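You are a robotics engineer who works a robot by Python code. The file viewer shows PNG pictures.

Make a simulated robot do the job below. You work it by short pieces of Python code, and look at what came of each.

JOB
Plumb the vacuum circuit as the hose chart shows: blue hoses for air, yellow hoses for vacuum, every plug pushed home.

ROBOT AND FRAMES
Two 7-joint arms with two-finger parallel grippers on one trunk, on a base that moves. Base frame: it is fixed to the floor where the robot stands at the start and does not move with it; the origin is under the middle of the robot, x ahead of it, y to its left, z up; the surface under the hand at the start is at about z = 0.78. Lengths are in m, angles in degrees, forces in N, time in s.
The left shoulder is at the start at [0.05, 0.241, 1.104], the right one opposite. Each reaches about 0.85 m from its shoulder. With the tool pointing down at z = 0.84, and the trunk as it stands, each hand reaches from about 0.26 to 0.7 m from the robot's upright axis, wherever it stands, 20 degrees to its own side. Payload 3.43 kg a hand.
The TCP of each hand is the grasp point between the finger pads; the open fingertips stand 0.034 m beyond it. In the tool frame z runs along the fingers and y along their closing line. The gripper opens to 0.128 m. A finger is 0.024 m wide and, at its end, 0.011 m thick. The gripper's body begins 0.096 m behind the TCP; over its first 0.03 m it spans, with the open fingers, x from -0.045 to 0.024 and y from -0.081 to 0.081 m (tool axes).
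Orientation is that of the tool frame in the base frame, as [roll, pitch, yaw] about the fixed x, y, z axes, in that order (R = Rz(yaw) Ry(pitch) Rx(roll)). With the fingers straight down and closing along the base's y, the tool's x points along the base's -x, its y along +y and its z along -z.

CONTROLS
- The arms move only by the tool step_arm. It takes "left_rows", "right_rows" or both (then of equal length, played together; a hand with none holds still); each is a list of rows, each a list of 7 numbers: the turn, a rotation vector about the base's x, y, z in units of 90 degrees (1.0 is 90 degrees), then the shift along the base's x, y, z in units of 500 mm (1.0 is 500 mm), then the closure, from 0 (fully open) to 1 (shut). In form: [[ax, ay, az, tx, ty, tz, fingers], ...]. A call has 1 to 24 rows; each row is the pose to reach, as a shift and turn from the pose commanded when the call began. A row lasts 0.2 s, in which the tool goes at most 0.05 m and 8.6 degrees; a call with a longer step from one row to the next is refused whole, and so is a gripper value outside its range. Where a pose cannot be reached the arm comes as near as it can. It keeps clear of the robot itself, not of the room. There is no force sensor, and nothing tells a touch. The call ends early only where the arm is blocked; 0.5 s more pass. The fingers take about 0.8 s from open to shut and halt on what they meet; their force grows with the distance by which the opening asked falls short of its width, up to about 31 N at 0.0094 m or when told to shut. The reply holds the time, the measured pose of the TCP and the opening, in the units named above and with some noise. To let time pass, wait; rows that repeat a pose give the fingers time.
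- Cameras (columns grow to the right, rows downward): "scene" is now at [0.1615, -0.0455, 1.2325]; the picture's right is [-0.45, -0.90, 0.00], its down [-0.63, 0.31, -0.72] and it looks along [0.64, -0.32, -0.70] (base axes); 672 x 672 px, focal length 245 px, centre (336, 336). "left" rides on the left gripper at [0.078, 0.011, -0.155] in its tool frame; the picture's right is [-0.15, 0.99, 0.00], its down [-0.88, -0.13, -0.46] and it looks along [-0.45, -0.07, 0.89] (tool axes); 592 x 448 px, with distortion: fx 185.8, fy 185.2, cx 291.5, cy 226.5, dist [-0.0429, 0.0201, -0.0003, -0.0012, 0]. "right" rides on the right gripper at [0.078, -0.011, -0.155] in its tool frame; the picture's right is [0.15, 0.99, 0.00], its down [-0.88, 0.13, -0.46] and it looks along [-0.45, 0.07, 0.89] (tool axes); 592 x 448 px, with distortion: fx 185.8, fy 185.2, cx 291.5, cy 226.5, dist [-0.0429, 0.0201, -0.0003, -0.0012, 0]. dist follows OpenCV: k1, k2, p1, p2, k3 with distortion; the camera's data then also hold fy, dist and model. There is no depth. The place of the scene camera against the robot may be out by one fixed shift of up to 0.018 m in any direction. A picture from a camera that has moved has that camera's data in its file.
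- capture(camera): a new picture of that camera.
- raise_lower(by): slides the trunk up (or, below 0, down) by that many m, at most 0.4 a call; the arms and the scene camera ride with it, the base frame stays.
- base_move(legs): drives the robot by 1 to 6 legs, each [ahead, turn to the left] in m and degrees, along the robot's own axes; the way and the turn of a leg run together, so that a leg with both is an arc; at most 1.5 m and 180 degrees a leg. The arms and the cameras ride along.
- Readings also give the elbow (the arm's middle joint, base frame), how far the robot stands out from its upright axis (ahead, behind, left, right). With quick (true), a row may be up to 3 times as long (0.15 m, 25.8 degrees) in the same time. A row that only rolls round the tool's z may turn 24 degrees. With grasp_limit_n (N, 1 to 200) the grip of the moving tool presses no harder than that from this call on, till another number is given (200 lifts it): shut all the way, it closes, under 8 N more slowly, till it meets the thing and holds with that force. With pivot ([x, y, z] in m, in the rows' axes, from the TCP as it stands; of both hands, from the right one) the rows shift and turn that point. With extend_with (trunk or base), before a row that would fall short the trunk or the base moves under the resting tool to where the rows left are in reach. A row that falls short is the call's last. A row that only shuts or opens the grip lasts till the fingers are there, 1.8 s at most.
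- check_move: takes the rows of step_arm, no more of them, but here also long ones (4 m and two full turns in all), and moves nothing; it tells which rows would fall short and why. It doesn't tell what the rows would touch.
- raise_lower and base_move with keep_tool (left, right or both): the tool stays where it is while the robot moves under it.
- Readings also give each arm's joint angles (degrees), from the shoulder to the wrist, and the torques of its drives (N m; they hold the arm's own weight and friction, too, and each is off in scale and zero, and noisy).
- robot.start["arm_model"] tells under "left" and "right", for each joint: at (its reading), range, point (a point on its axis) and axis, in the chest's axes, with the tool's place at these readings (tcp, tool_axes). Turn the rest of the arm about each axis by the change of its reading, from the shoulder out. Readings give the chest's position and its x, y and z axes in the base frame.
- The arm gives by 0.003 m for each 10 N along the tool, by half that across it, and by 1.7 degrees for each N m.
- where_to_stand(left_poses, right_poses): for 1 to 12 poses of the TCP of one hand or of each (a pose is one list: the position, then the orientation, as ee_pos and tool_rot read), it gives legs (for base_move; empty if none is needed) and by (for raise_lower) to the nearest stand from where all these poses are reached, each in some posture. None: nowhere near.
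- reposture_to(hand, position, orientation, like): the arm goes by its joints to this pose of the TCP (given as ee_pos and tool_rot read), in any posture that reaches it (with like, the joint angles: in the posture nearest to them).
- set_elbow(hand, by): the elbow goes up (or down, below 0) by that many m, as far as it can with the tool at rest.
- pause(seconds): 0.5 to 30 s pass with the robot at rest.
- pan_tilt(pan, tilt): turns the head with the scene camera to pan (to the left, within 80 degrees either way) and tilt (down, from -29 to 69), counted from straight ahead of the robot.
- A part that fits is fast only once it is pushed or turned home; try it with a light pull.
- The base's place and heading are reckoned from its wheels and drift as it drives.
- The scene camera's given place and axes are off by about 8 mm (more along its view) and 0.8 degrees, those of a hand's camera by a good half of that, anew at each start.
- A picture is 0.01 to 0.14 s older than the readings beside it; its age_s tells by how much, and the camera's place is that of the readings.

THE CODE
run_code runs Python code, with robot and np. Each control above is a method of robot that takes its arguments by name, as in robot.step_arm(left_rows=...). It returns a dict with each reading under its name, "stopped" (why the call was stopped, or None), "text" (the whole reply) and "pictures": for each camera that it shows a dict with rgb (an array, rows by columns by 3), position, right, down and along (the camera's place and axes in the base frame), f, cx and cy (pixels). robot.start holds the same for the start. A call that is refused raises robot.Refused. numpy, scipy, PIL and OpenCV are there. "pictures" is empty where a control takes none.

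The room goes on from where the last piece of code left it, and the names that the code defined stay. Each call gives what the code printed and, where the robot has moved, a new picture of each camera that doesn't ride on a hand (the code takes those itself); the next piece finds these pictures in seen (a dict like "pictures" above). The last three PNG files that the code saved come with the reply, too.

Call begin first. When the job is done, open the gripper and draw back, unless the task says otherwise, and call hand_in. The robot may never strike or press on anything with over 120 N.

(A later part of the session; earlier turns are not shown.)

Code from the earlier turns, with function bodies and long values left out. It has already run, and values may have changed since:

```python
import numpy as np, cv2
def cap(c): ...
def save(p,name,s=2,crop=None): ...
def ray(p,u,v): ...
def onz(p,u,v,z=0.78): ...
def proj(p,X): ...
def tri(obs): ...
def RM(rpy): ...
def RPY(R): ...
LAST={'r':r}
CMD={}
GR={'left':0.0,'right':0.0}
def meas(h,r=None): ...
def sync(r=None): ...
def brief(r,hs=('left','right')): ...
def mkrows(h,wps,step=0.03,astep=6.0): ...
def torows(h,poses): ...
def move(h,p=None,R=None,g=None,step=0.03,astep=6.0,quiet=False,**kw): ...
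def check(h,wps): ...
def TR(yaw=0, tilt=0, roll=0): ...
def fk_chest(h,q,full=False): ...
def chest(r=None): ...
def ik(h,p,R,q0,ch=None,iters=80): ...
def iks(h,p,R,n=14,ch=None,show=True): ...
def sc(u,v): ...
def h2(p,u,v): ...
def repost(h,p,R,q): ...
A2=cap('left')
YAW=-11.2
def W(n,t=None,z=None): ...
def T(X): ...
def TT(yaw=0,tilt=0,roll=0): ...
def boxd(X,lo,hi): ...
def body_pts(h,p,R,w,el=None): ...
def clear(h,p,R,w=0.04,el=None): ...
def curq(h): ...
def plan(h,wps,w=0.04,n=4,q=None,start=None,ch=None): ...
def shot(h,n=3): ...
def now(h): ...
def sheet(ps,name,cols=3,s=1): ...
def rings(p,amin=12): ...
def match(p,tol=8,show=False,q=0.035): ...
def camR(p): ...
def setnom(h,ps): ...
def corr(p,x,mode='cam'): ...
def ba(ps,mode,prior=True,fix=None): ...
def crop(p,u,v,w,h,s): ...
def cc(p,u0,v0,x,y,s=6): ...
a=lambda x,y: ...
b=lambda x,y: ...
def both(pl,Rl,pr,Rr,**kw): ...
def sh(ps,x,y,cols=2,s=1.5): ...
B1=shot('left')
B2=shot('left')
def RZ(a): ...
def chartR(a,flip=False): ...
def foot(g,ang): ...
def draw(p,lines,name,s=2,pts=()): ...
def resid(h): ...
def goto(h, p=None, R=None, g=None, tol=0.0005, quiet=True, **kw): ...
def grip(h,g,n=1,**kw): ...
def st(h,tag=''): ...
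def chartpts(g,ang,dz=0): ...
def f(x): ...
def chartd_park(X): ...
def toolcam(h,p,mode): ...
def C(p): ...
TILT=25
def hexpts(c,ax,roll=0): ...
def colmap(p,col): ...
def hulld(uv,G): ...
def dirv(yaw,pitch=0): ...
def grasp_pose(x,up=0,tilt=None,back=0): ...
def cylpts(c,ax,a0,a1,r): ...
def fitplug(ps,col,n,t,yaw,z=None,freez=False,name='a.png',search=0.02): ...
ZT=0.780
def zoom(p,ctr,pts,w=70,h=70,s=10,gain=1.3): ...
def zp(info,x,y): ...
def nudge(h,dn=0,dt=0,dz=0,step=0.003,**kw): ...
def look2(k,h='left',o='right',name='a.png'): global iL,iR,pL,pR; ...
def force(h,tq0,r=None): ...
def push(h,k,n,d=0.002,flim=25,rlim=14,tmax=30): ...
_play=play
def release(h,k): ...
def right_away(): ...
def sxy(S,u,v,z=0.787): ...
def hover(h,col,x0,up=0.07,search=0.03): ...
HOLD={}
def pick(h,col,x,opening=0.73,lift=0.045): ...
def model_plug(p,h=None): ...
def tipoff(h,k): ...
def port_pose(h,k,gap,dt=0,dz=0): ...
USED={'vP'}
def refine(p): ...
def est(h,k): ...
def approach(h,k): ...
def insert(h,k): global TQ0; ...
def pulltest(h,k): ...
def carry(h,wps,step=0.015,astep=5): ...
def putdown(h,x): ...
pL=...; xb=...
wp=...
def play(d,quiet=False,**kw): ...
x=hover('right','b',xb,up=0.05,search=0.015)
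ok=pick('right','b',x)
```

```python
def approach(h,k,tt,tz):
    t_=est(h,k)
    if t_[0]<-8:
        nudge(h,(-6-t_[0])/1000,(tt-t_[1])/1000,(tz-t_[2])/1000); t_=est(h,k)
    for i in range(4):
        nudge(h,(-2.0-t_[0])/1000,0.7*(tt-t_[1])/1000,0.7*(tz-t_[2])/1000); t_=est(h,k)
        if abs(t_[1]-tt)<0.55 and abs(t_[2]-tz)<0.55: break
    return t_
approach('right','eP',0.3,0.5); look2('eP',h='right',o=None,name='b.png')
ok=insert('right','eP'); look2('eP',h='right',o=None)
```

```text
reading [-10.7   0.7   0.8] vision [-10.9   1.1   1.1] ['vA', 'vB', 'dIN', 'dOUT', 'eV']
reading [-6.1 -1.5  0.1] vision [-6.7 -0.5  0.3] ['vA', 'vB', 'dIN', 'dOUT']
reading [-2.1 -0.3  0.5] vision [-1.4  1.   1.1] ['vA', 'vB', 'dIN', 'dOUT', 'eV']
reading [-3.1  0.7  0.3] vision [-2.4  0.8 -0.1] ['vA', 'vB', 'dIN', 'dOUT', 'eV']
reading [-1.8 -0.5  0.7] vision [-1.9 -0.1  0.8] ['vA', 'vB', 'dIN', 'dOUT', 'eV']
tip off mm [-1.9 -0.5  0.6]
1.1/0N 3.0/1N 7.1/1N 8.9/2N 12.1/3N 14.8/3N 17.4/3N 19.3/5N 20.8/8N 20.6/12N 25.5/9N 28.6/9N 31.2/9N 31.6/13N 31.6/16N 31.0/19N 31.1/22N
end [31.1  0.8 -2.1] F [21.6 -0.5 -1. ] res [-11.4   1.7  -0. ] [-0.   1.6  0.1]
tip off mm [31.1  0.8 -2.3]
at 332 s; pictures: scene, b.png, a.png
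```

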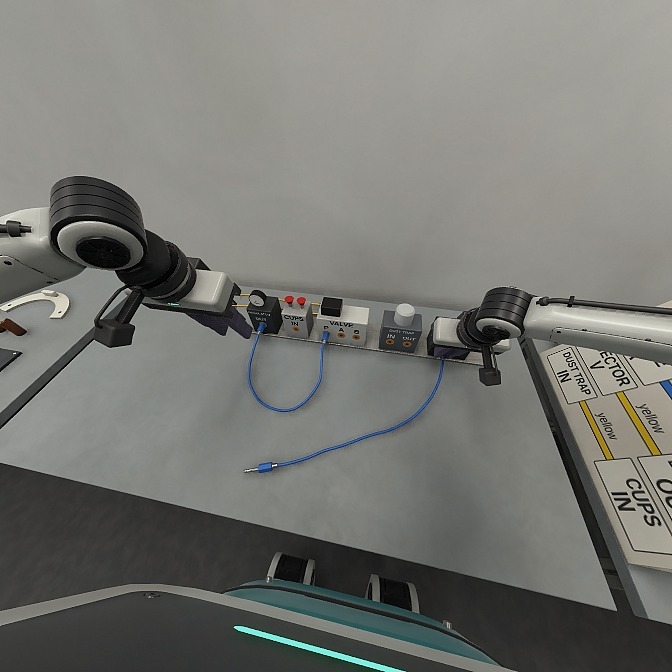

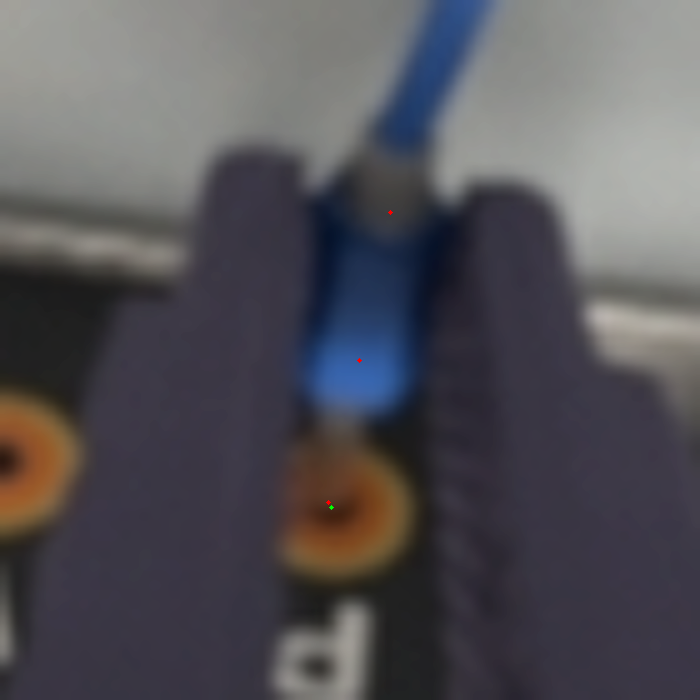

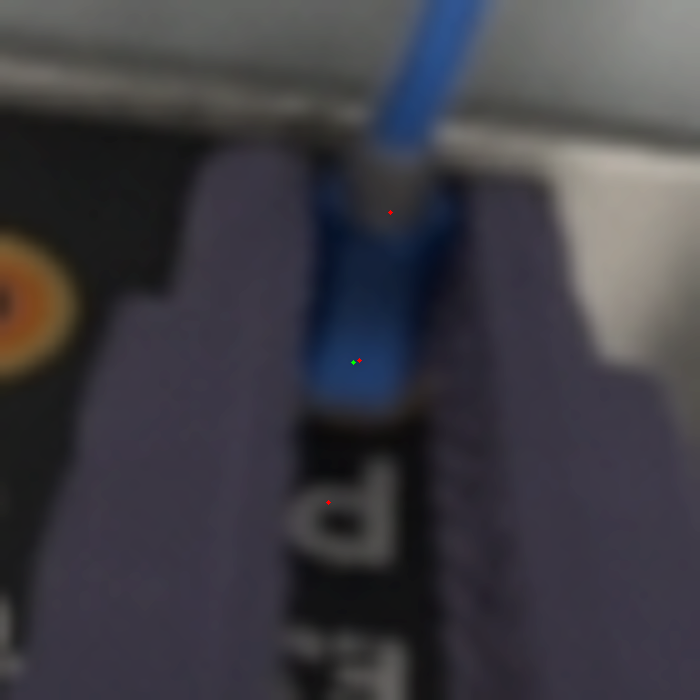

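```python
pulltest('right','eP'); release('right','eP'); USED.add('eP')
pL=shot('right'); save(pL,'c.png')
S=cap('scene')
a_=sxy(S,265,467); b_=sxy(S,245,471); c_=sxy(S,277,465); yaw=np.degrees(np.arctan2(*(b_-c_)[[1,0]])); print(a_,yaw)
x0=np.r_[a_,yaw]
wp=[(W(0.54,-0.45,0.93),TT(50,25)),grasp_pose(x0,0.05),grasp_pose(x0,0.0),(W(0.54,-0.33,0.87),TT(55,25)),(W(0.64,-0.362,0.86),TT(0,25)),(W(0.70,-0.362,0.854),TT(0,25))]
plan('right',wp); r=check('right',wp)
```

```text
pull: moved -0.2 mm at [-4.7 -3.   4.8]
reseat [30.9  0.2 -1.1] [11.1 -1.8  1.1]
[ 0.3948 -0.269   0.787 ] 110.41245655636297
[ 0.54 -0.45  0.93] err 0.000 mg 22 [ 78.  30. -93. 122.  59. -70.  46.] {'table': (0.109, 'finger'), 'wall': (0.28, 'finger'), 'dev': (0.06, 'finger'), 'chart': (0.145, 'arm')}
[ 0.4   -0.284  0.867] err 0.000 mg 24 [ 66.   1. -95. 102.  70. -65.  -9.] {'table': (0.051, 'finger'), 'wall': (0.368, 'body'), 'dev': (0.176, 'body'), 'chart': (0.186, 'arm')}
[ 0.4   -0.284  0.817] err 0.000 mg 24 [ 55.   2. -92.  97.  61. -67. -16.] {'table': (0.001, 'finger'), 'wall': (0.409, 'arm'), 'dev': (0.225, 'body'), 'chart': (0.247, 'arm')}
[ 0.54 -0.33  0.87] err 0.000 mg 28 [ 58.   8. -83. 100.  45. -77.  35.] {'table': (0.014, 'finger'), 'wall': (0.341, 'body'), 'dev': (0.135, 'body'), 'chart': (0.222, 'arm')}
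[ 0.64  -0.362  0.86 ] err 0.000 mg 20 [ 63.  -2. -85.  79.  38. -87.  81.] {'table': (0.044, 'finger'), 'wall': (0.286, 'finger'), 'dev': (0.066, 'finger'), 'chart': (0.235, 'arm')}
[ 0.7   -0.362  0.854] err 0.000 mg 16 [ 67.  -6. -86.  63.  43. -77.  73.] {'table': (0.038, 'finger'), 'wall': (0.226, 'finger'), 'dev': (0.006, 'finger'), 'chart': (0.294, 'arm')}
every row is in reach
at 341 s; pictures: scene, c.png
```

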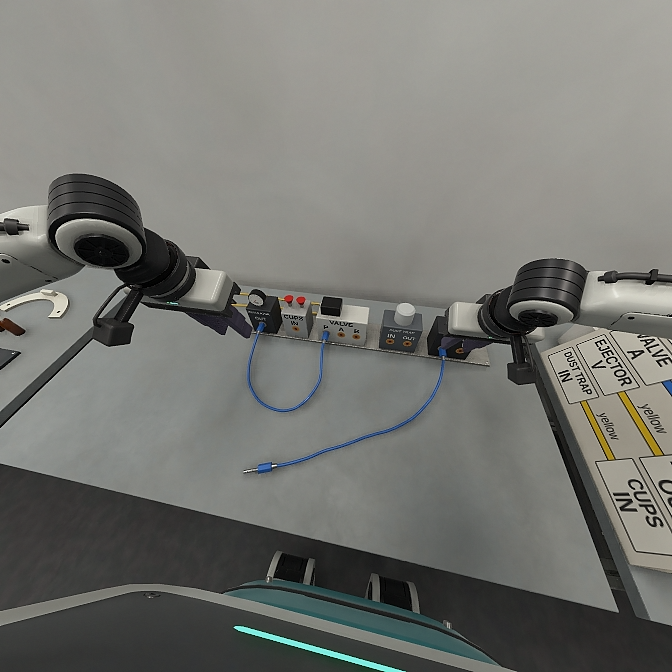

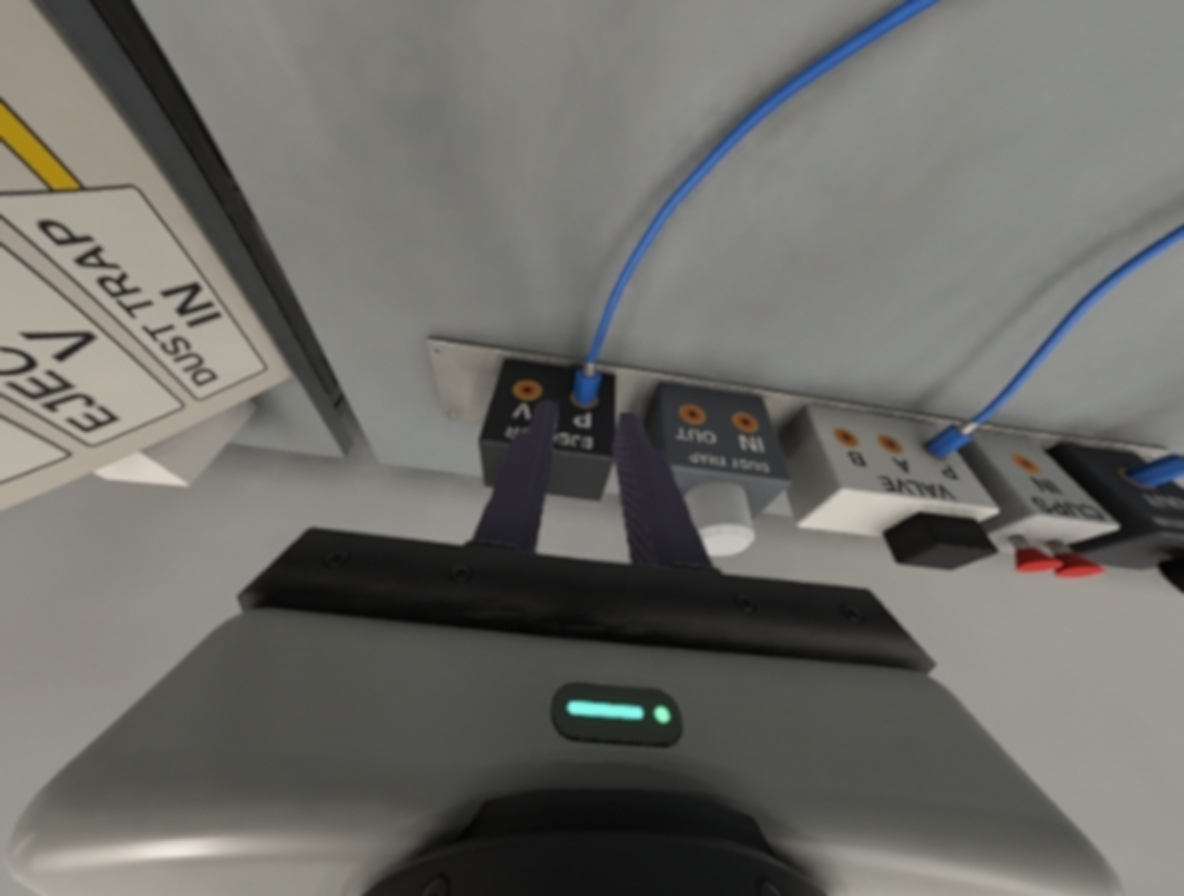

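```python
move('left',W(0.55,0.05,1.03),TT(0,20),quiet=True)
move('right',*wp[0],quiet=True)
x=hover('right','b',x0,up=0.05,search=0.025); brief(LAST['r'],['right'])
ok=pick('right','b',x)
if ok:
    carry('right',[(W(0.45,-0.33,0.87),TT(85,25)),(W(0.55,-0.365,0.87),TT(40,25)),port_pose('right','vA',0.04,0,0.005)])
    goto('right',*port_pose('right','vA',0.012),step=0.01)
    look2('vA',h='right',o=None); save(pL,'b.png'); est('right','vA')
```

```text
plug n,t,z,yaw,pad [  0.4014  -0.265    0.787  110.2097  -0.1442] rms 0.091
right [0.3371, -0.3572, 0.8656] [179.7, 24.9, -81.0] w 0.045 q [83.6, -2.4, -110.1, 101.5, 81.5, -47.3, -4.2] elb [0.366, -0.742, 1.1748]
plug n,t,z,yaw,pad [  0.4009  -0.2647   0.787  110.8193  -0.2924] rms 0.097
plug n,t,z,yaw,pad [  0.4011  -0.2644   0.787  110.7863  -0.3066] rms 0.092
in hand: ahead 0.0167 below 0.0304 lateral 0.0000
closed tcp [ 0.4069 -0.28    0.8174] res [ 0.4 -0.3  0.4] [ 0.41  0.06 -0.06] w 0.0157 tq [11.3, -1.57, 6.38, 1.37, 0.02, 0.41, -0.04] cz 1.2148
w 0.0157
tip off mm [-11.2  -0.5   0.6]
reading [-11.2  -0.5   0.6] vision [-11.8   0.4  -0.4] ['cups', 'dIN', 'dOUT', 'eV']
at 367 s; pictures: scene, c.png, a.png, b.png
```

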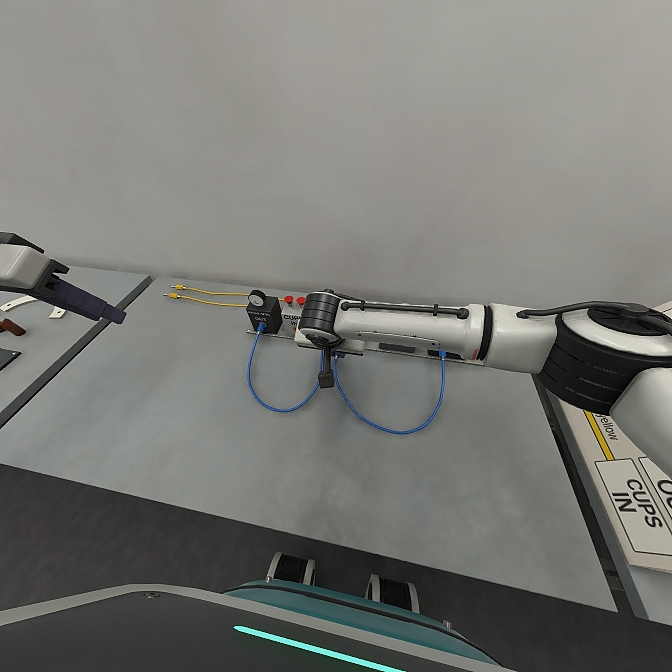

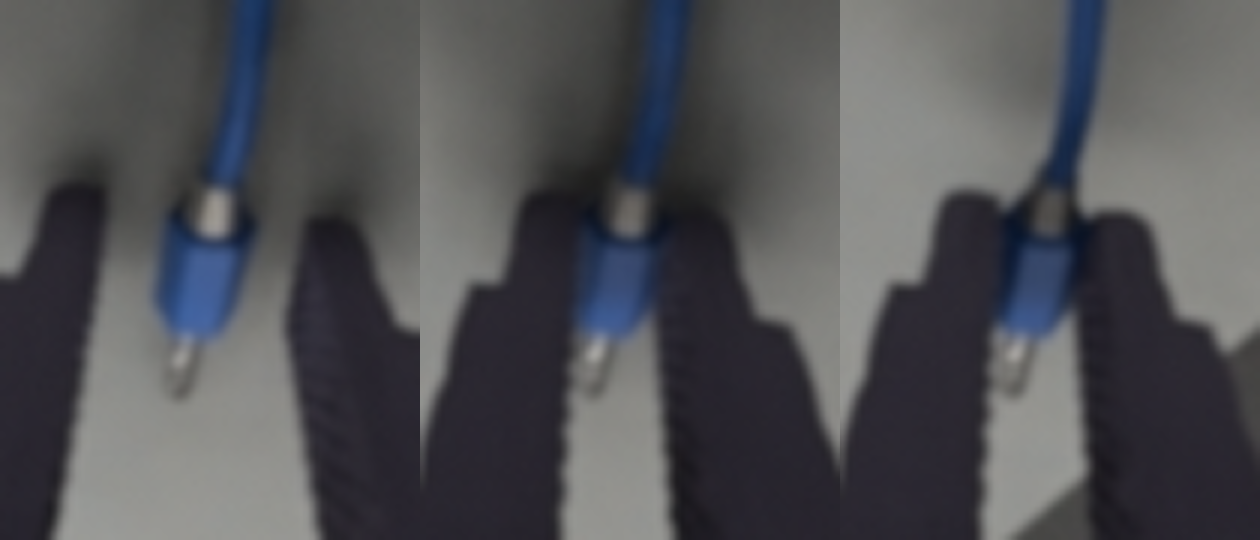

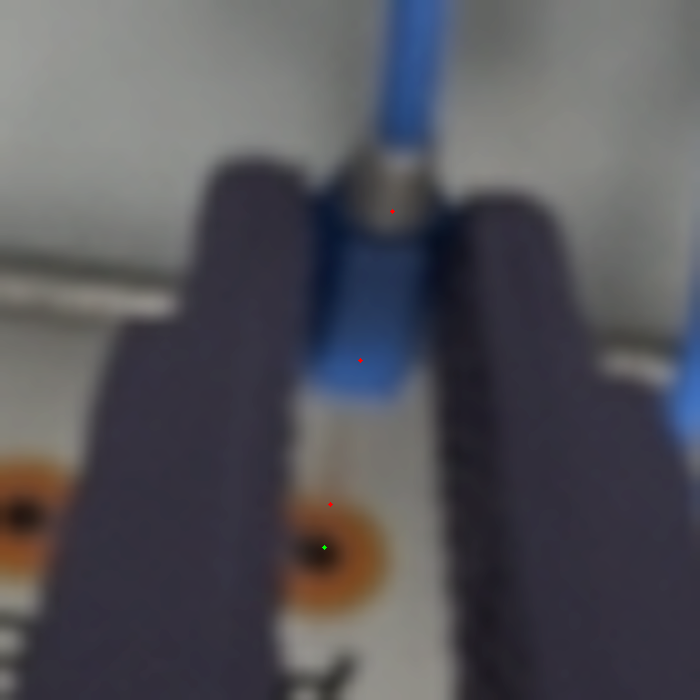

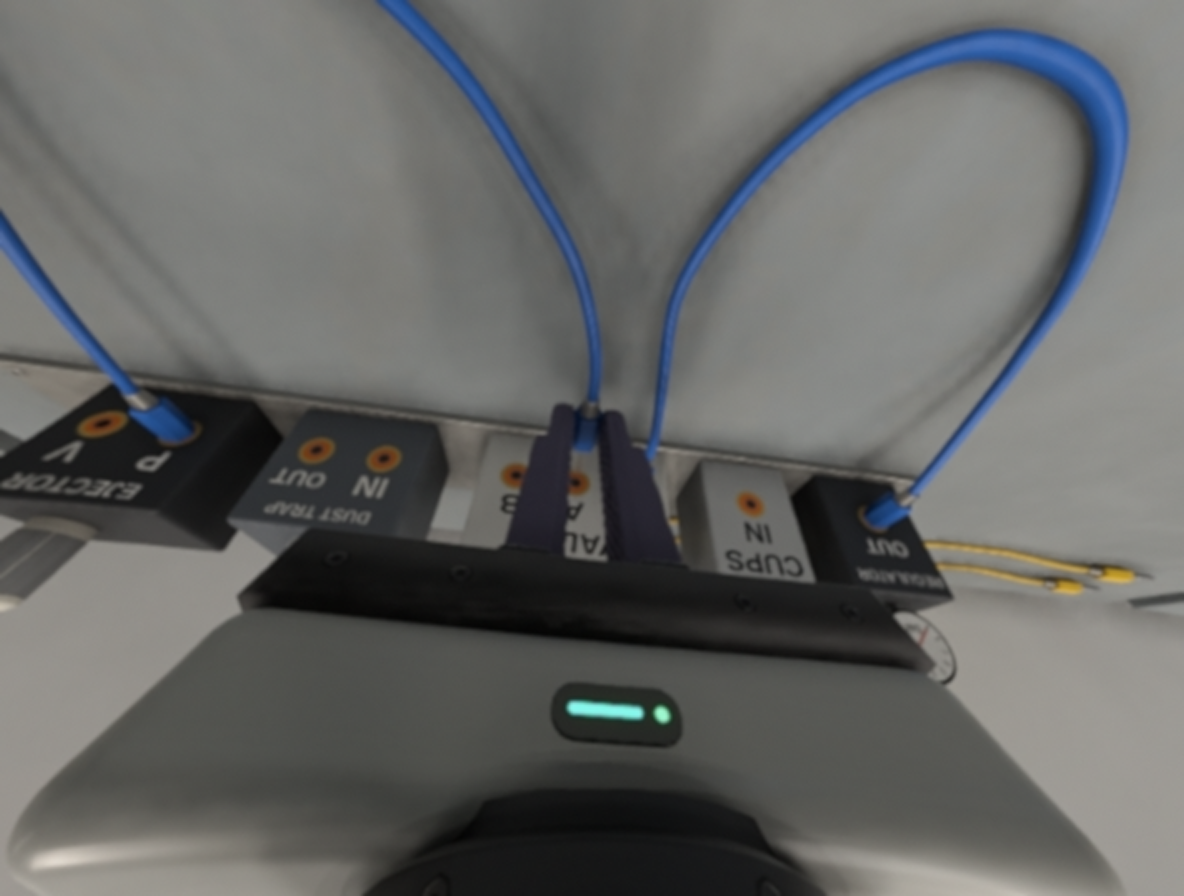

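```python
approach('right','vA',0.2,0.6); look2('vA',h='right',o=None,name='b.png')
ok=insert('right','vA'); look2('vA',h='right',o=None)
```

```text
reading [-11.2  -0.5   0.6] vision [-11.8   0.4  -0.4] ['cups', 'dIN', 'dOUT', 'eV']
reading [-4.7  0.   0.9] vision [-5.6  0.3  0.3] ['cups', 'dIN', 'dOUT', 'eV']
reading [-1.9  0.5 -0.7] vision [-2.   0.6  0.1] ['cups', 'dIN', 'dOUT', 'eV']
tip off mm [-1.9  0.4 -0.6]
0.9/-0N 3.7/0N 6.9/0N 9.9/1N 12.3/1N 13.3/3N 17.0/3N 19.1/4N 20.3/7N 20.7/10N 25.9/11N 27.8/11N 29.5/11N 32.5/10N 32.7/13N 32.7/17N 32.7/21N
end [32.7 -0.2 -0.9] F [20.7  2.2 -2.2] res [-10.2   0.2  -0.9] [-0.1  1.1 -0. ]
tip off mm [32.6 -0.1 -1.2]
at 381 s; pictures: scene, b.png, a.png
```

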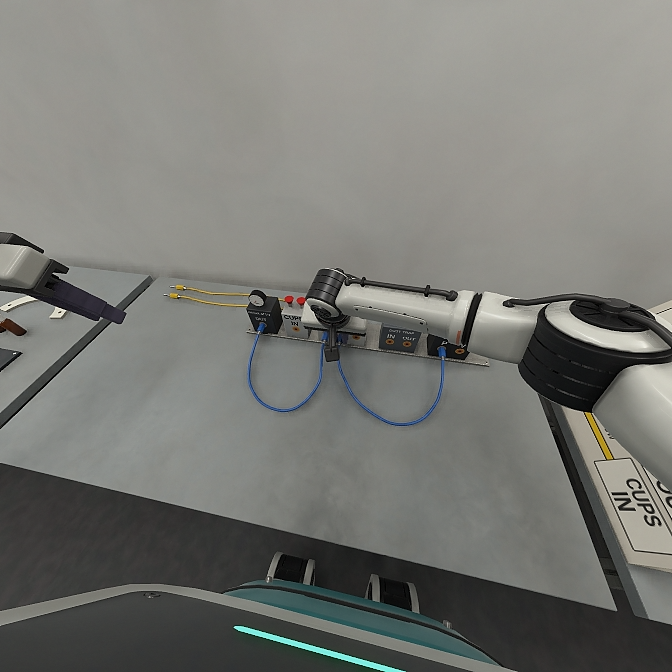

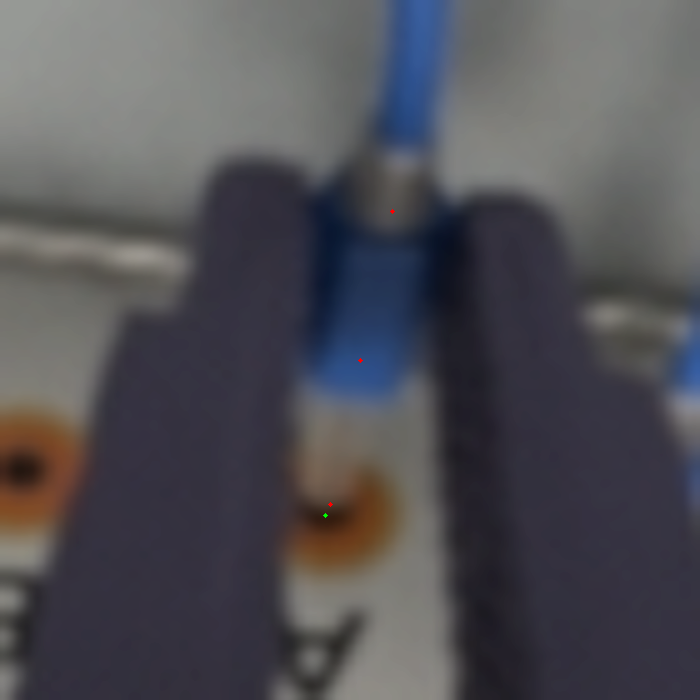

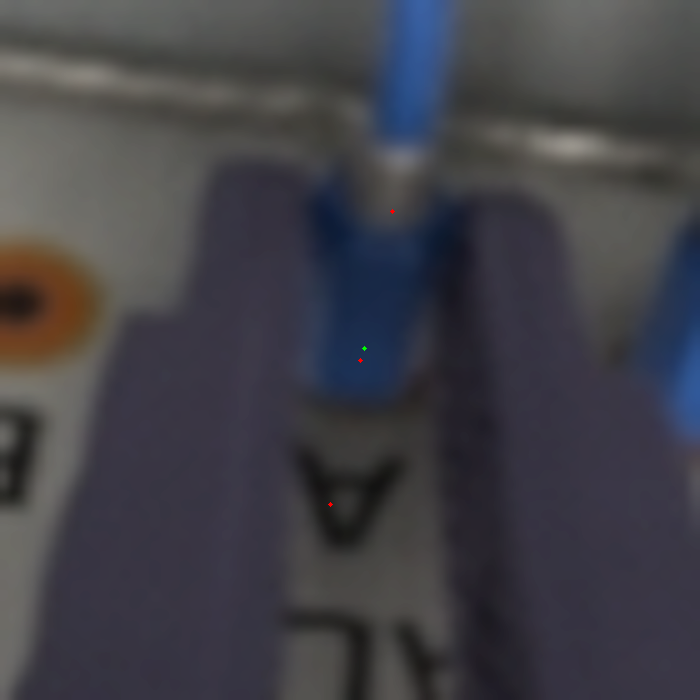

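```python
pulltest('right','vA'); release('right','vA'); USED.add('vA')
pL=shot('right'); save(pL,'c.png')
move('right',W(0.56,-0.6,1.05),TT(0,20),quiet=True)
move('left',W(0.68,0.08,0.97),TT(30,35),quiet=True); Y1=shot('left')
move('left',W(0.70,0.0,0.93),TT(0,40),g=0.0,quiet=True); Y2=shot('left'); save(Y1,'a.png'); save(Y2,'b.png'); brief(LAST['r'])
```

```text
pull: moved -0.8 mm at [-4.8 -4.5  3.2]
reseat [31.7  0.1 -0.3] [ 9.2 -1.5  0.9]
left [0.6873, -0.1357, 0.9288] [-179.8, 40.0, 168.8] w 0.1281 q [54.4, 76.2, -68.5, 98.5, 59.8, -41.9, 31.9] elb [0.2786, 0.0349, 1.1767]
right [0.4324, -0.6981, 1.0491] [-179.8, 20.0, 168.9] w 0.0327 q [93.0, 45.3, -82.8, 128.4, 77.6, -93.8, 82.3] elb [0.2459, -0.957, 1.2385]
at 397 s; pictures: scene, c.png, a.png, b.png
```

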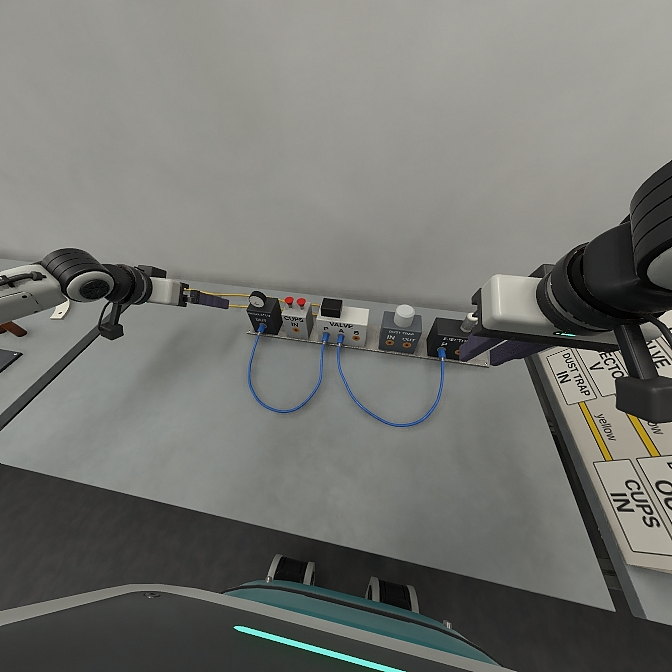

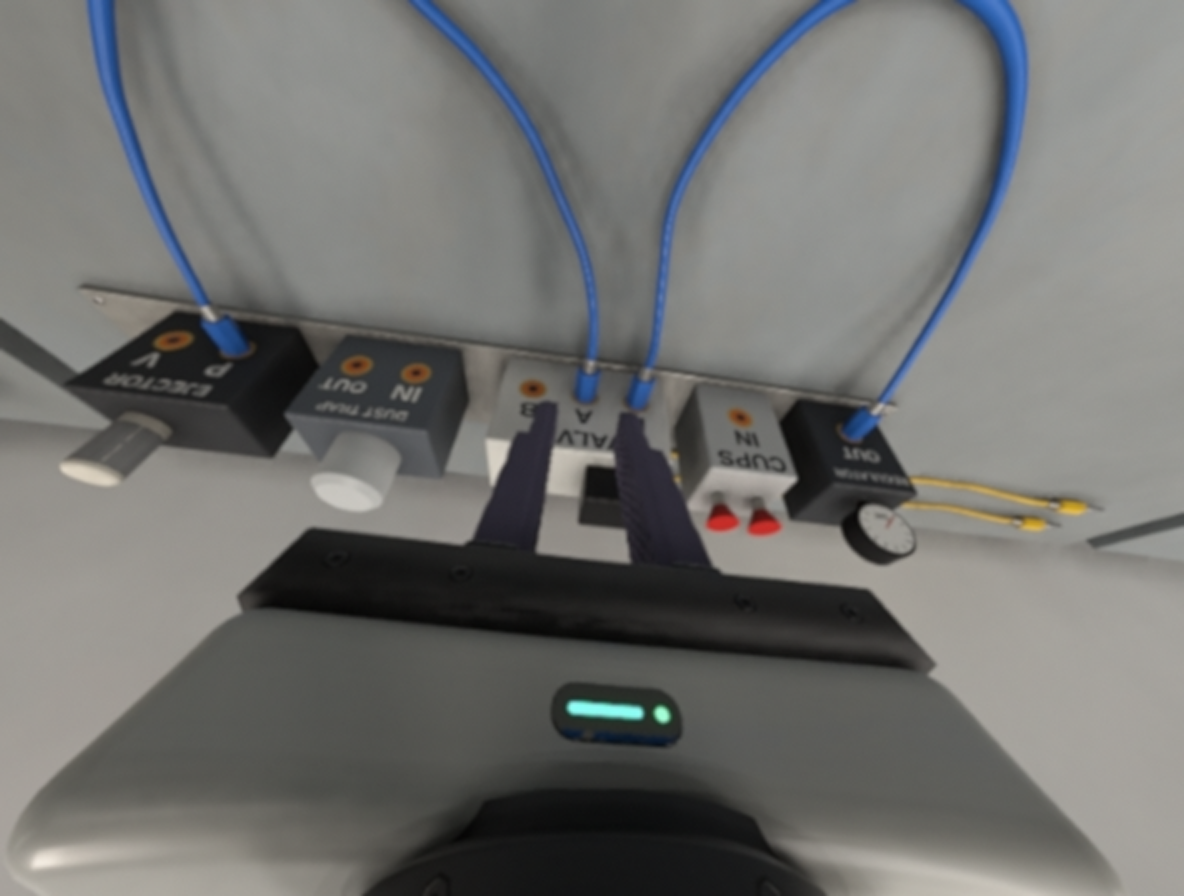

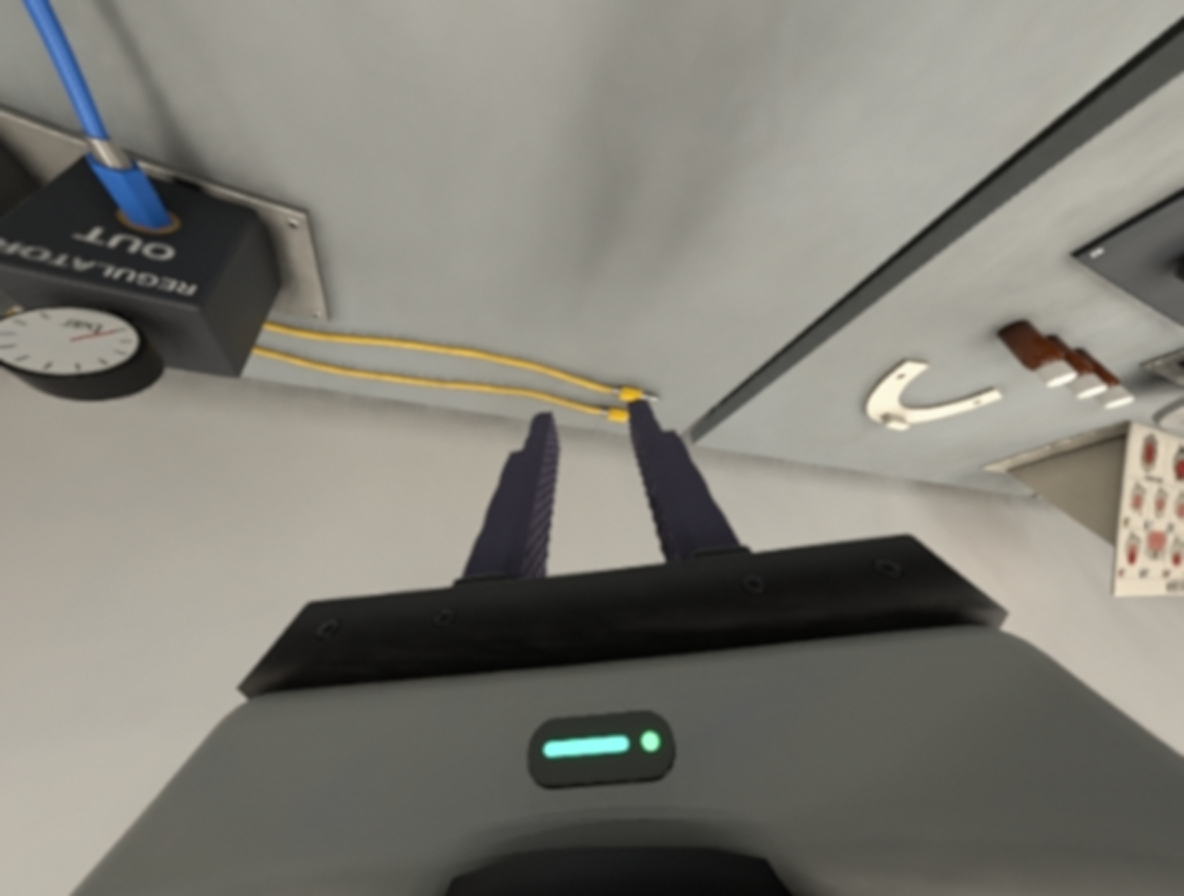

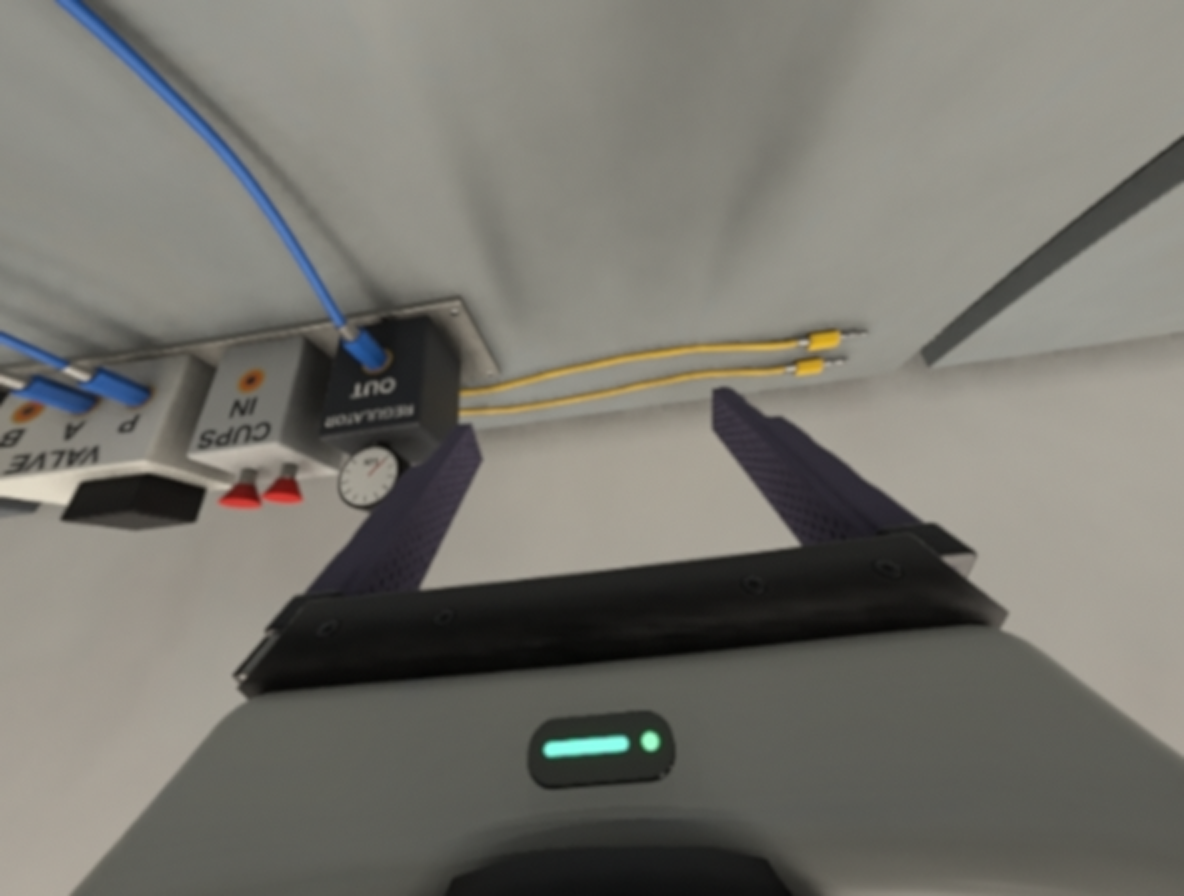

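```python
q=C(Y2)
for nm,L in dict(front=[(470,394),(540,376),(620,358),(700,348),(790,345)],rear=[(470,412),(540,406),(620,388),(700,373),(780,371)]).items(): print(nm,[T(onz(*h2(q,u,v),0.783)).round(3)[:2].tolist() for u,v in L])
print('back edge',[T(onz(*h2(q,u,v),0.78)).round(3).tolist() for u,v in [(560,425),(918,357),(1180,335)]],'plate',T(onz(*h2(q,501,374),0.784)),T(onz(*h2(q,461,298),0.784)))
xy2=fitplug([Y2],'y',0.835,0.221,90,search=0.01,name=None); xy1=fitplug([Y2],'y',0.88,0.225,90,search=0.01,name=None)
def gp(x,yaw,tilt,up=0,ahead=0.0):
    # lowest fingertip corner 1 mm above the table, plug centre just ahead of that corner
    R=TT(yaw,tilt); corner=R@np.array([0.012,0,0.034])
    return W(x[0],x[1],ZT+0.0012+up)-corner-dirv(yaw)*ahead,R
def chest_at(n,t,z,a): return W(n,t,z),RZ(YAW+a)
print(T(LAST['r']['chest position']),LAST['r']['robot x, y, heading'])
for (n0,t0,z0,a0) in [(0.145,-0.45,1.12,0),(0.145,-0.45,1.12,-25),(0.145,-0.45,1.17,-30)]:
    print('stance',n0,t0,z0,a0)
    for xx,yw,tl in [(xy2,55,42),(xy1,50,45)]:
        pp,RR=gp(xx,yw,tl,ahead=0.005); qq,err,mg,el=ik('left',pp,RR,curq('left'),chest_at(n0,t0,z0,a0)); print('  ',round(err,3),np.round(qq),clear('left',pp,RR,0.05,el))
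```

```text
front [[0.85, -0.124], [0.837, -0.049], [0.827, 0.029], [0.828, 0.103], [0.843, 0.191]]
rear [[0.884, -0.137], [0.892, -0.061], [0.878, 0.028], [0.87, 0.111], [0.887, 0.198]]
back edge [[0.949, -0.047, 0.78], [0.901, 0.353, 0.78], [0.935, 0.629, 0.78]] plate [ 0.8238 -0.0829  0.784 ] [ 0.73   -0.0823  0.784 ]
plug n,t,z,yaw,pad [ 0.8353  0.2151  0.787  92.0356 -0.343 ] rms 0.129
plug n,t,z,yaw,pad [ 0.8769  0.2199  0.787  90.8439 -0.3875] rms 0.141
[ 0.1435 -0.4487  1.2223] [0.0521, -0.4678, -10.6]
stance 0.145 -0.45 1.12 0
   0.011 [ 76.  28. -76.   2.  53. -43.  44.] {'table': (0.001, 'finger'), 'wall': (0.075, 'body'), 'dev': (0.122, 'arm'), 'chart': (0.793, 'arm')}
   0.046 [ 73.  28. -94.   2.  72. -37.  42.] {'table': (0.001, 'finger'), 'wall': (0.039, 'finger'), 'dev': (0.114, 'arm'), 'chart': (0.787, 'arm')}
stance 0.145 -0.45 1.12 -25
   0.0 [ 42.  84. -64.  54.  58. -47.  70.] {'table': (0.001, 'finger'), 'wall': (0.075, 'body'), 'dev': (0.13, 'cam'), 'chart': (0.891, 'arm')}
   0.0 [ 46.  77. -62.  41.  56. -41.  58.] {'table': (0.001, 'finger'), 'wall': (0.039, 'finger'), 'dev': (0.134, 'arm'), 'chart': (0.862, 'arm')}
stance 0.145 -0.45 1.17 -30
   0.0 [ 30.  86. -69.  49.  66. -35.  76.] {'table': (0.001, 'finger'), 'wall': (0.075, 'body'), 'dev': (0.13, 'cam'), 'chart': (0.889, 'arm')}
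   0.0 [ 35.  77. -66.  34.  67. -31.  61.] {'table': (0.001, 'finger'), 'wall': (0.039, 'finger'), 'dev': (0.13, 'arm'), 'chart': (0.855, 'arm')}
at 397 s; pictures: none, as the robot has not moved
```

```python
hv=[(W(0.55,0.02,0.98),TT(-45,25)),(W(0.40,-0.05,0.92),TT(-100,20)),(W(0.46,-0.1,0.95),TT(-130,15))]
plan('left',hv,w=0.128); r=check('left',hv)
move('left',*hv[0],quiet=True); move('left',*hv[1],quiet=True); H1=shot('left'); move('left',*hv[2]); H2=shot('left'); save(H1,'a.png'); save(H2,'b.png')
```

```text
[0.55 0.02 0.98] err 0.000 mg 41 [ 55.  96. -63. 102. 109. -63. -44.] {'table': (0.127, 'finger'), 'wall': (0.245, 'finger'), 'dev': (0.067, 'finger'), 'chart': (0.835, 'finger')}
[ 0.4  -0.05  0.92] err 0.000 mg 22 [ 49. 104. -73. 121. 108. -65. -91.] {'table': (0.104, 'finger'), 'wall': (0.361, 'finger'), 'dev': (0.193, 'finger'), 'chart': (0.818, 'finger')}
[ 0.46 -0.1   0.95] err 0.000 mg 23 [ 54.  83. -60. 118.  98. -88. -96.] {'table': (0.111, 'finger'), 'wall': (0.367, 'cam'), 'dev': (0.204, 'body'), 'chart': (0.747, 'finger')}
every row is in reach
left [0.4305, -0.1862, 0.9499] [-179.7, 14.8, 38.6] w 0.1281 q [58.4, 83.1, -65.0, 118.4, 98.5, -88.1, -96.8] elb [0.2573, 0.0495, 1.2007]
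at 404 s; pictures: scene, a.png, b.png
```

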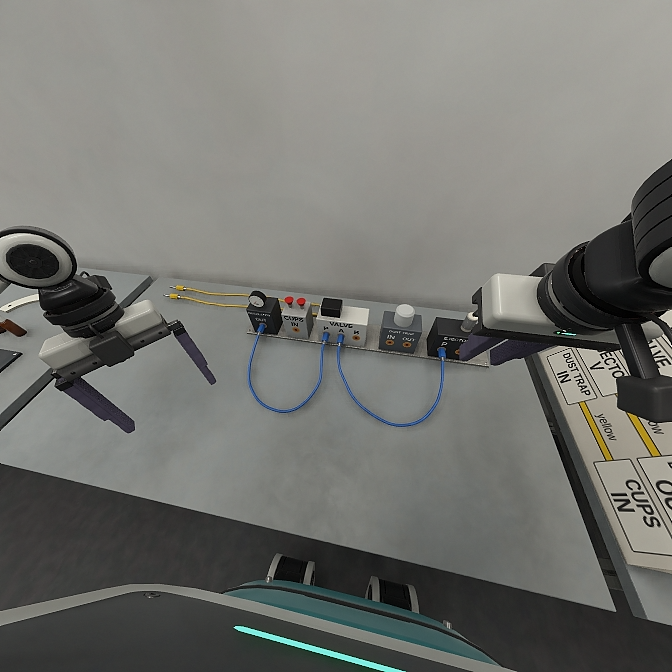

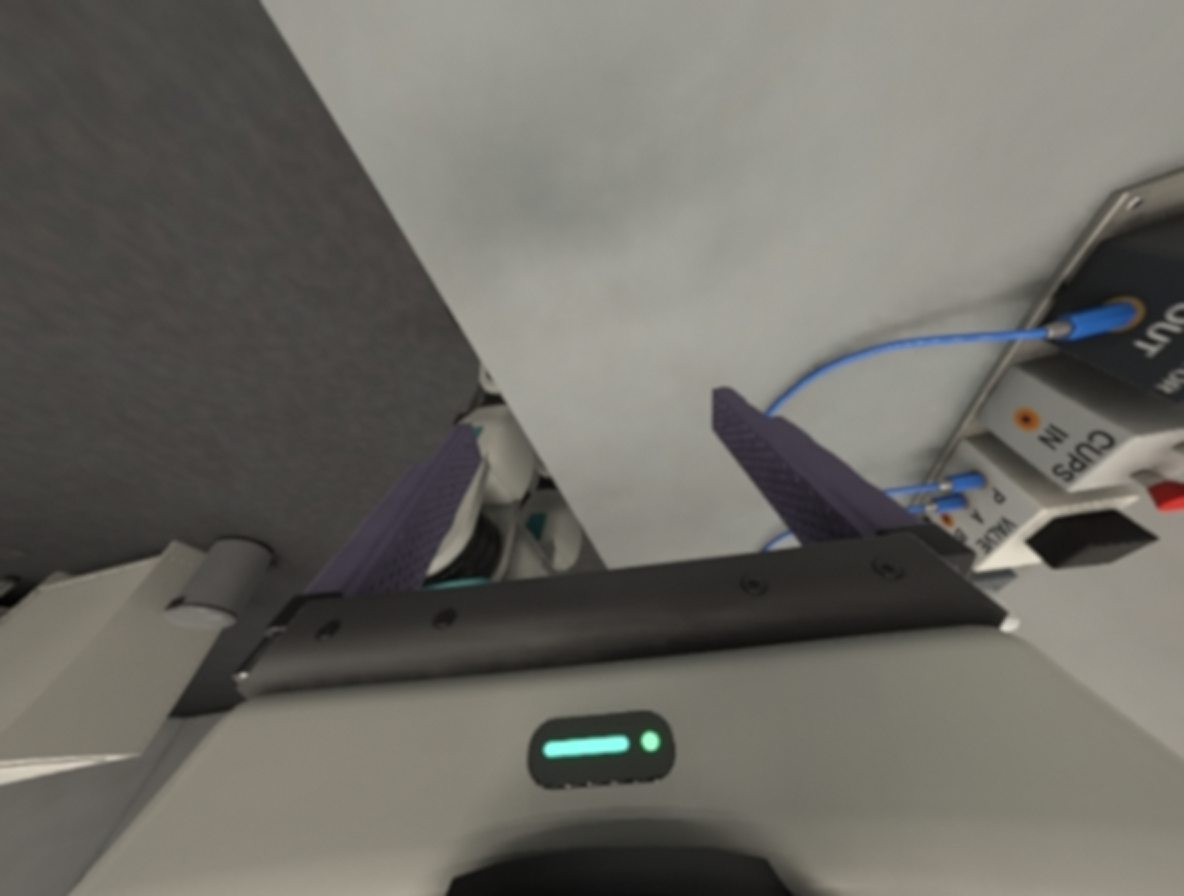

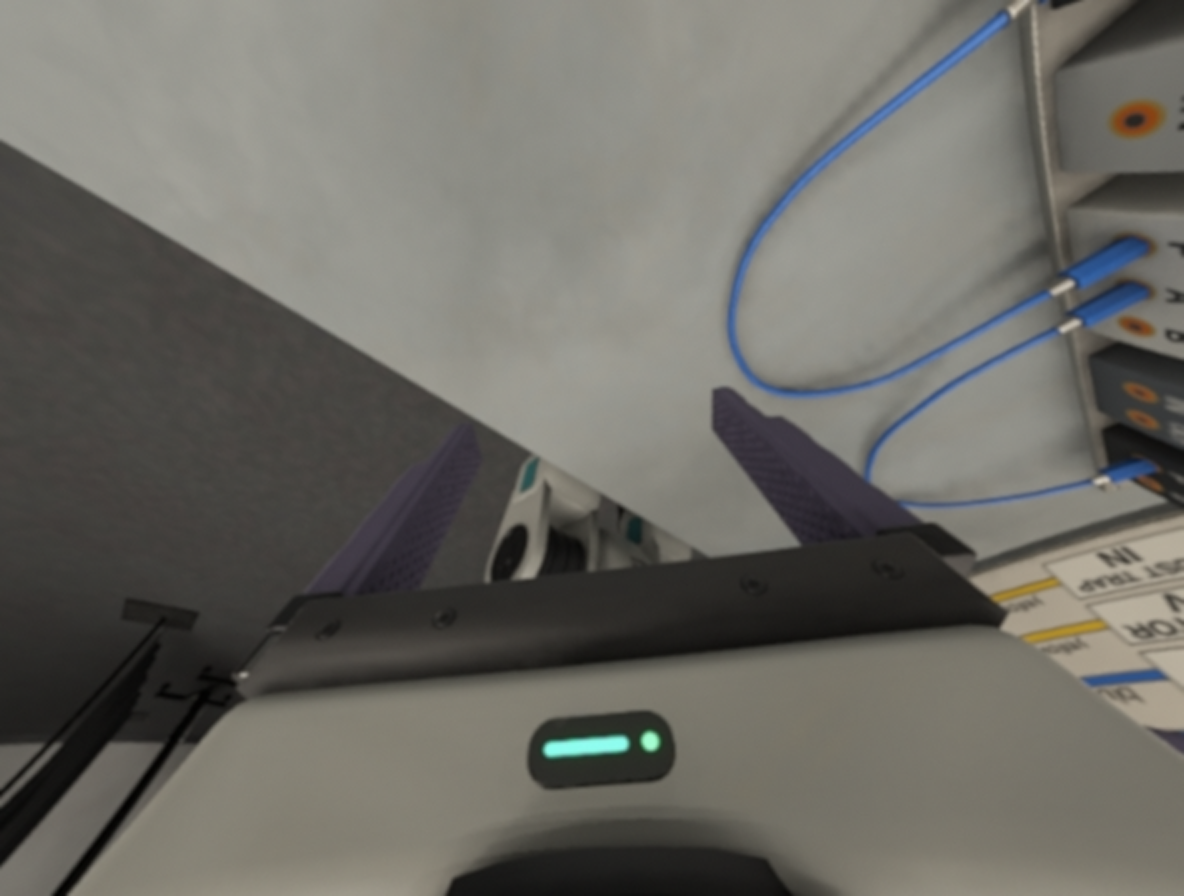

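```python
def ont(p,u,v,t):
    o,d=ray(p,u,v); o=T(o); d=T(d); return o+d*(t-o[1])/d[1]
print('edge',T(onz(*h2(C(H1),500,385),0.78)),T(onz(*h2(C(H2),300,321),0.78)))
print('hip centre',T(tri([h2(C(H2),508,552),h2(C(A2),0,0)][:1]+[h2(C(H1),425,560)])[0]))
for nm,p_,u,v,t in [('hip rib',H1,503,545,-0.33),('hip plate',H1,480,500,-0.27),('thigh',H1,535,470,-0.33),('thigh top',H1,510,505,-0.31),('hip rib',H2,587,555,-0.33),('hip plate',H2,550,530,-0.27),('hip axis',H2,508,552,-0.26),('block',H1,545,570,-0.42)]:
    print(nm,ont(*h2(C(p_),u,v),t))
```

```text
edge [ 0.3166 -0.0846  0.78  ] [0.3061 0.0689 0.78  ]
Traceback (most recent call last):
  File "code71", line 5, in <module>
    print('hip centre',T(tri([h2(C(H2),508,552),h2(C(A2),0,0)][:1]+[h2(C(H1),425,560)])[0]))
                                                   ~^^^^
  File "code41", line 3, in C
    def C(p): return corr(p,XCt[p['h']],'tcp')
                                ~^^^^^
KeyError: 'h'
at 404 s; pictures: none, as the robot has not moved
```

```python
for nm,p_,u,v,t in [('hip rib',H1,503,545,-0.33),('hip plate',H1,480,500,-0.27),('thigh',H1,535,470,-0.33),('thigh top',H1,510,505,-0.31),('hip rib',H2,587,555,-0.33),('hip plate',H2,550,530,-0.27),('hip axis',H2,508,552,-0.26),('block',H1,545,570,-0.42)]:
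    print(nm,ont(*h2(C(p_),u,v),t))
print(T(tri([h2(C(H1),503,545),h2(C(H2),587,555)])[0]),T(tri([h2(C(H1),537,525),h2(C(H2),634,528)])[0]))
```

```text
hip rib [ 0.1963 -0.33    0.7742]
hip plate [ 0.1888 -0.27    0.7371]
thigh [ 0.2385 -0.33    0.6513]
thigh top [ 0.2119 -0.31    0.7247]
hip rib [ 0.2102 -0.33    0.7863]
hip plate [ 0.2014 -0.27    0.7661]
hip axis [ 0.1133 -0.26    0.7609]
block [ 0.2218 -0.42    0.7755]
[ 0.1777 -0.3618  0.7554] [ 0.1676 -0.5048  0.6327]
at 404 s; pictures: none, as the robot has not moved
```

```python
def rayT(p,u,v):
    o,d=ray(p,u,v); return T(o),T(d)
for u,v in [(0,368),(100,405),(200,450),(272,485)]:
    o,d=rayT(*h2(C(B1),u,v)); print((u,v),[(o+d*(z-o[2])/d[2]).round(3).tolist() for z in (0.83,0.86)])
for u,v in [(0,393),(100,420),(200,455),(310,498)]:
    o,d=rayT(*h2(C(B2),u,v)); print((u,v),[(o+d*(z-o[2])/d[2]).round(3).tolist() for z in (0.83,0.86)])
for (n0,t0,z0,a0) in [(0.145,-0.45,1.16,-25),(0.145,-0.45,1.19,-25),(0.145,-0.45,1.16,-20)]:
    print('stance',n0,t0,z0,a0)
    for xx,yw,tl in [(xy2,55,42),(xy1,48,46)]:
        pp,RR=gp(xx,yw,tl,ahead=0.005); qq,err,mg,el=ik('left',pp,RR,[46,77,-62,41,56,-41,58],chest_at(n0,t0,z0,a0)); print('  ',round(err,3),np.round(qq),clear('left',pp,RR,0.05,el))
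```

```text
(0, 368) [[0.174, -0.356, 0.83], [0.234, -0.335, 0.86]]
(100, 405) [[0.178, -0.417, 0.83], [0.237, -0.39, 0.86]]
(200, 450) [[0.17, -0.525, 0.83], [0.229, -0.487, 0.86]]
(272, 485) [[0.157, -0.651, 0.83], [0.218, -0.6, 0.86]]
(0, 393) [[0.163, -0.313, 0.83], [0.231, -0.299, 0.86]]
(100, 420) [[0.173, -0.37, 0.83], [0.24, -0.349, 0.86]]
(200, 455) [[0.171, -0.465, 0.83], [0.238, -0.434, 0.86]]
(310, 498) [[0.158, -0.643, 0.83], [0.226, -0.593, 0.86]]
stance 0.145 -0.45 1.16 -25
   0.0 [ 35.  79. -59.  48.  56. -43.  71.] {'table': (0.001, 'finger'), 'wall': (0.075, 'body'), 'dev': (0.13, 'cam'), 'chart': (0.888, 'arm')}
   0.0 [ 39.  72. -58.  36.  55. -35.  58.] {'table': (0.001, 'finger'), 'wall': (0.039, 'finger'), 'dev': (0.135, 'arm'), 'chart': (0.859, 'arm')}
stance 0.145 -0.45 1.19 -25
   0.0 [ 34.  75. -59.  43.  55. -40.  70.] {'table': (0.001, 'finger'), 'wall': (0.075, 'body'), 'dev': (0.13, 'cam'), 'chart': (0.881, 'arm')}
   0.0 [ 40.  67. -57.  27.  56. -31.  54.] {'table': (0.001, 'finger'), 'wall': (0.039, 'finger'), 'dev': (0.129, 'arm'), 'chart': (0.844, 'arm')}
stance 0.145 -0.45 1.16 -20
   0.0 [ 44.  71. -58.  44.  49. -47.  66.] {'table': (0.001, 'finger'), 'wall': (0.075, 'body'), 'dev': (0.13, 'cam'), 'chart': (0.879, 'arm')}
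   0.0 [ 49.  63. -57.  29.  49. -37.  52.] {'table': (0.001, 'finger'), 'wall': (0.039, 'finger'), 'dev': (0.131, 'arm'), 'chart': (0.846, 'arm')}
at 404 s; pictures: none, as the robot has not moved
```

```python
move('left',W(0.48,0.05,1.02),TT(-30,25),quiet=True); move('left',W(0.45,0.17,1.08),TT(45,35),g=0.66,quiet=True)
move('right',W(0.56,-0.58,1.12),TT(10,20),quiet=True)
r=robot.raise_lower(by=-0.03); sync(r)
r=robot.base_move(legs=[[0,-25]]); sync(r); brief(r); print(r['robot x, y, heading'],T(r['chest position']),[l for l in r['text'].splitlines() if ':' not in l or 'bump' in l])
wp=[gp(xy2,60,42,up=0.10,ahead=0.04),gp(xy2,63,41,up=0.045,ahead=0.005),gp(xy2,63,41,ahead=0.005)]
plan('left',wp,w=0.045); r=check('left',wp)
```

```text
left [0.6667, -0.1484, 1.0484] [-179.7, 34.8, -171.2] w 0.0431 q [51.0, 126.9, -60.1, 122.1, 78.2, -52.8, 56.8] elb [0.2818, -0.0164, 1.3101]
right [0.312, -0.8195, 1.0892] [179.8, 20.0, 153.6] w 0.0327 q [100.0, 42.6, -76.2, 123.8, 88.5, -96.6, 71.7] elb [0.0322, -0.9904, 1.2379]
[0.0564, -0.4664, -35.5] [ 0.1432 -0.4499  1.1929] []
[0.808 0.169 0.914] err 0.000 mg 27 [ 43.  88. -62.  66.  52. -58.  80.] {'table': (0.101, 'finger'), 'wall': (0.084, 'body'), 'dev': (0.108, 'cam'), 'chart': (0.869, 'body')}
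[0.827 0.199 0.86 ] err 0.000 mg 40 [ 43.  74. -58.  42.  52. -52.  72.] {'table': (0.046, 'finger'), 'wall': (0.061, 'body'), 'dev': (0.11, 'cam'), 'chart': (0.882, 'arm')}
[0.827 0.199 0.815] err 0.000 mg 30 [ 41.  67. -56.  32.  50. -46.  70.] {'table': (0.001, 'finger'), 'wall': (0.061, 'body'), 'dev': (0.114, 'cam'), 'chart': (0.852, 'arm')}
every row is in reach
at 415 s; pictures: scene
```

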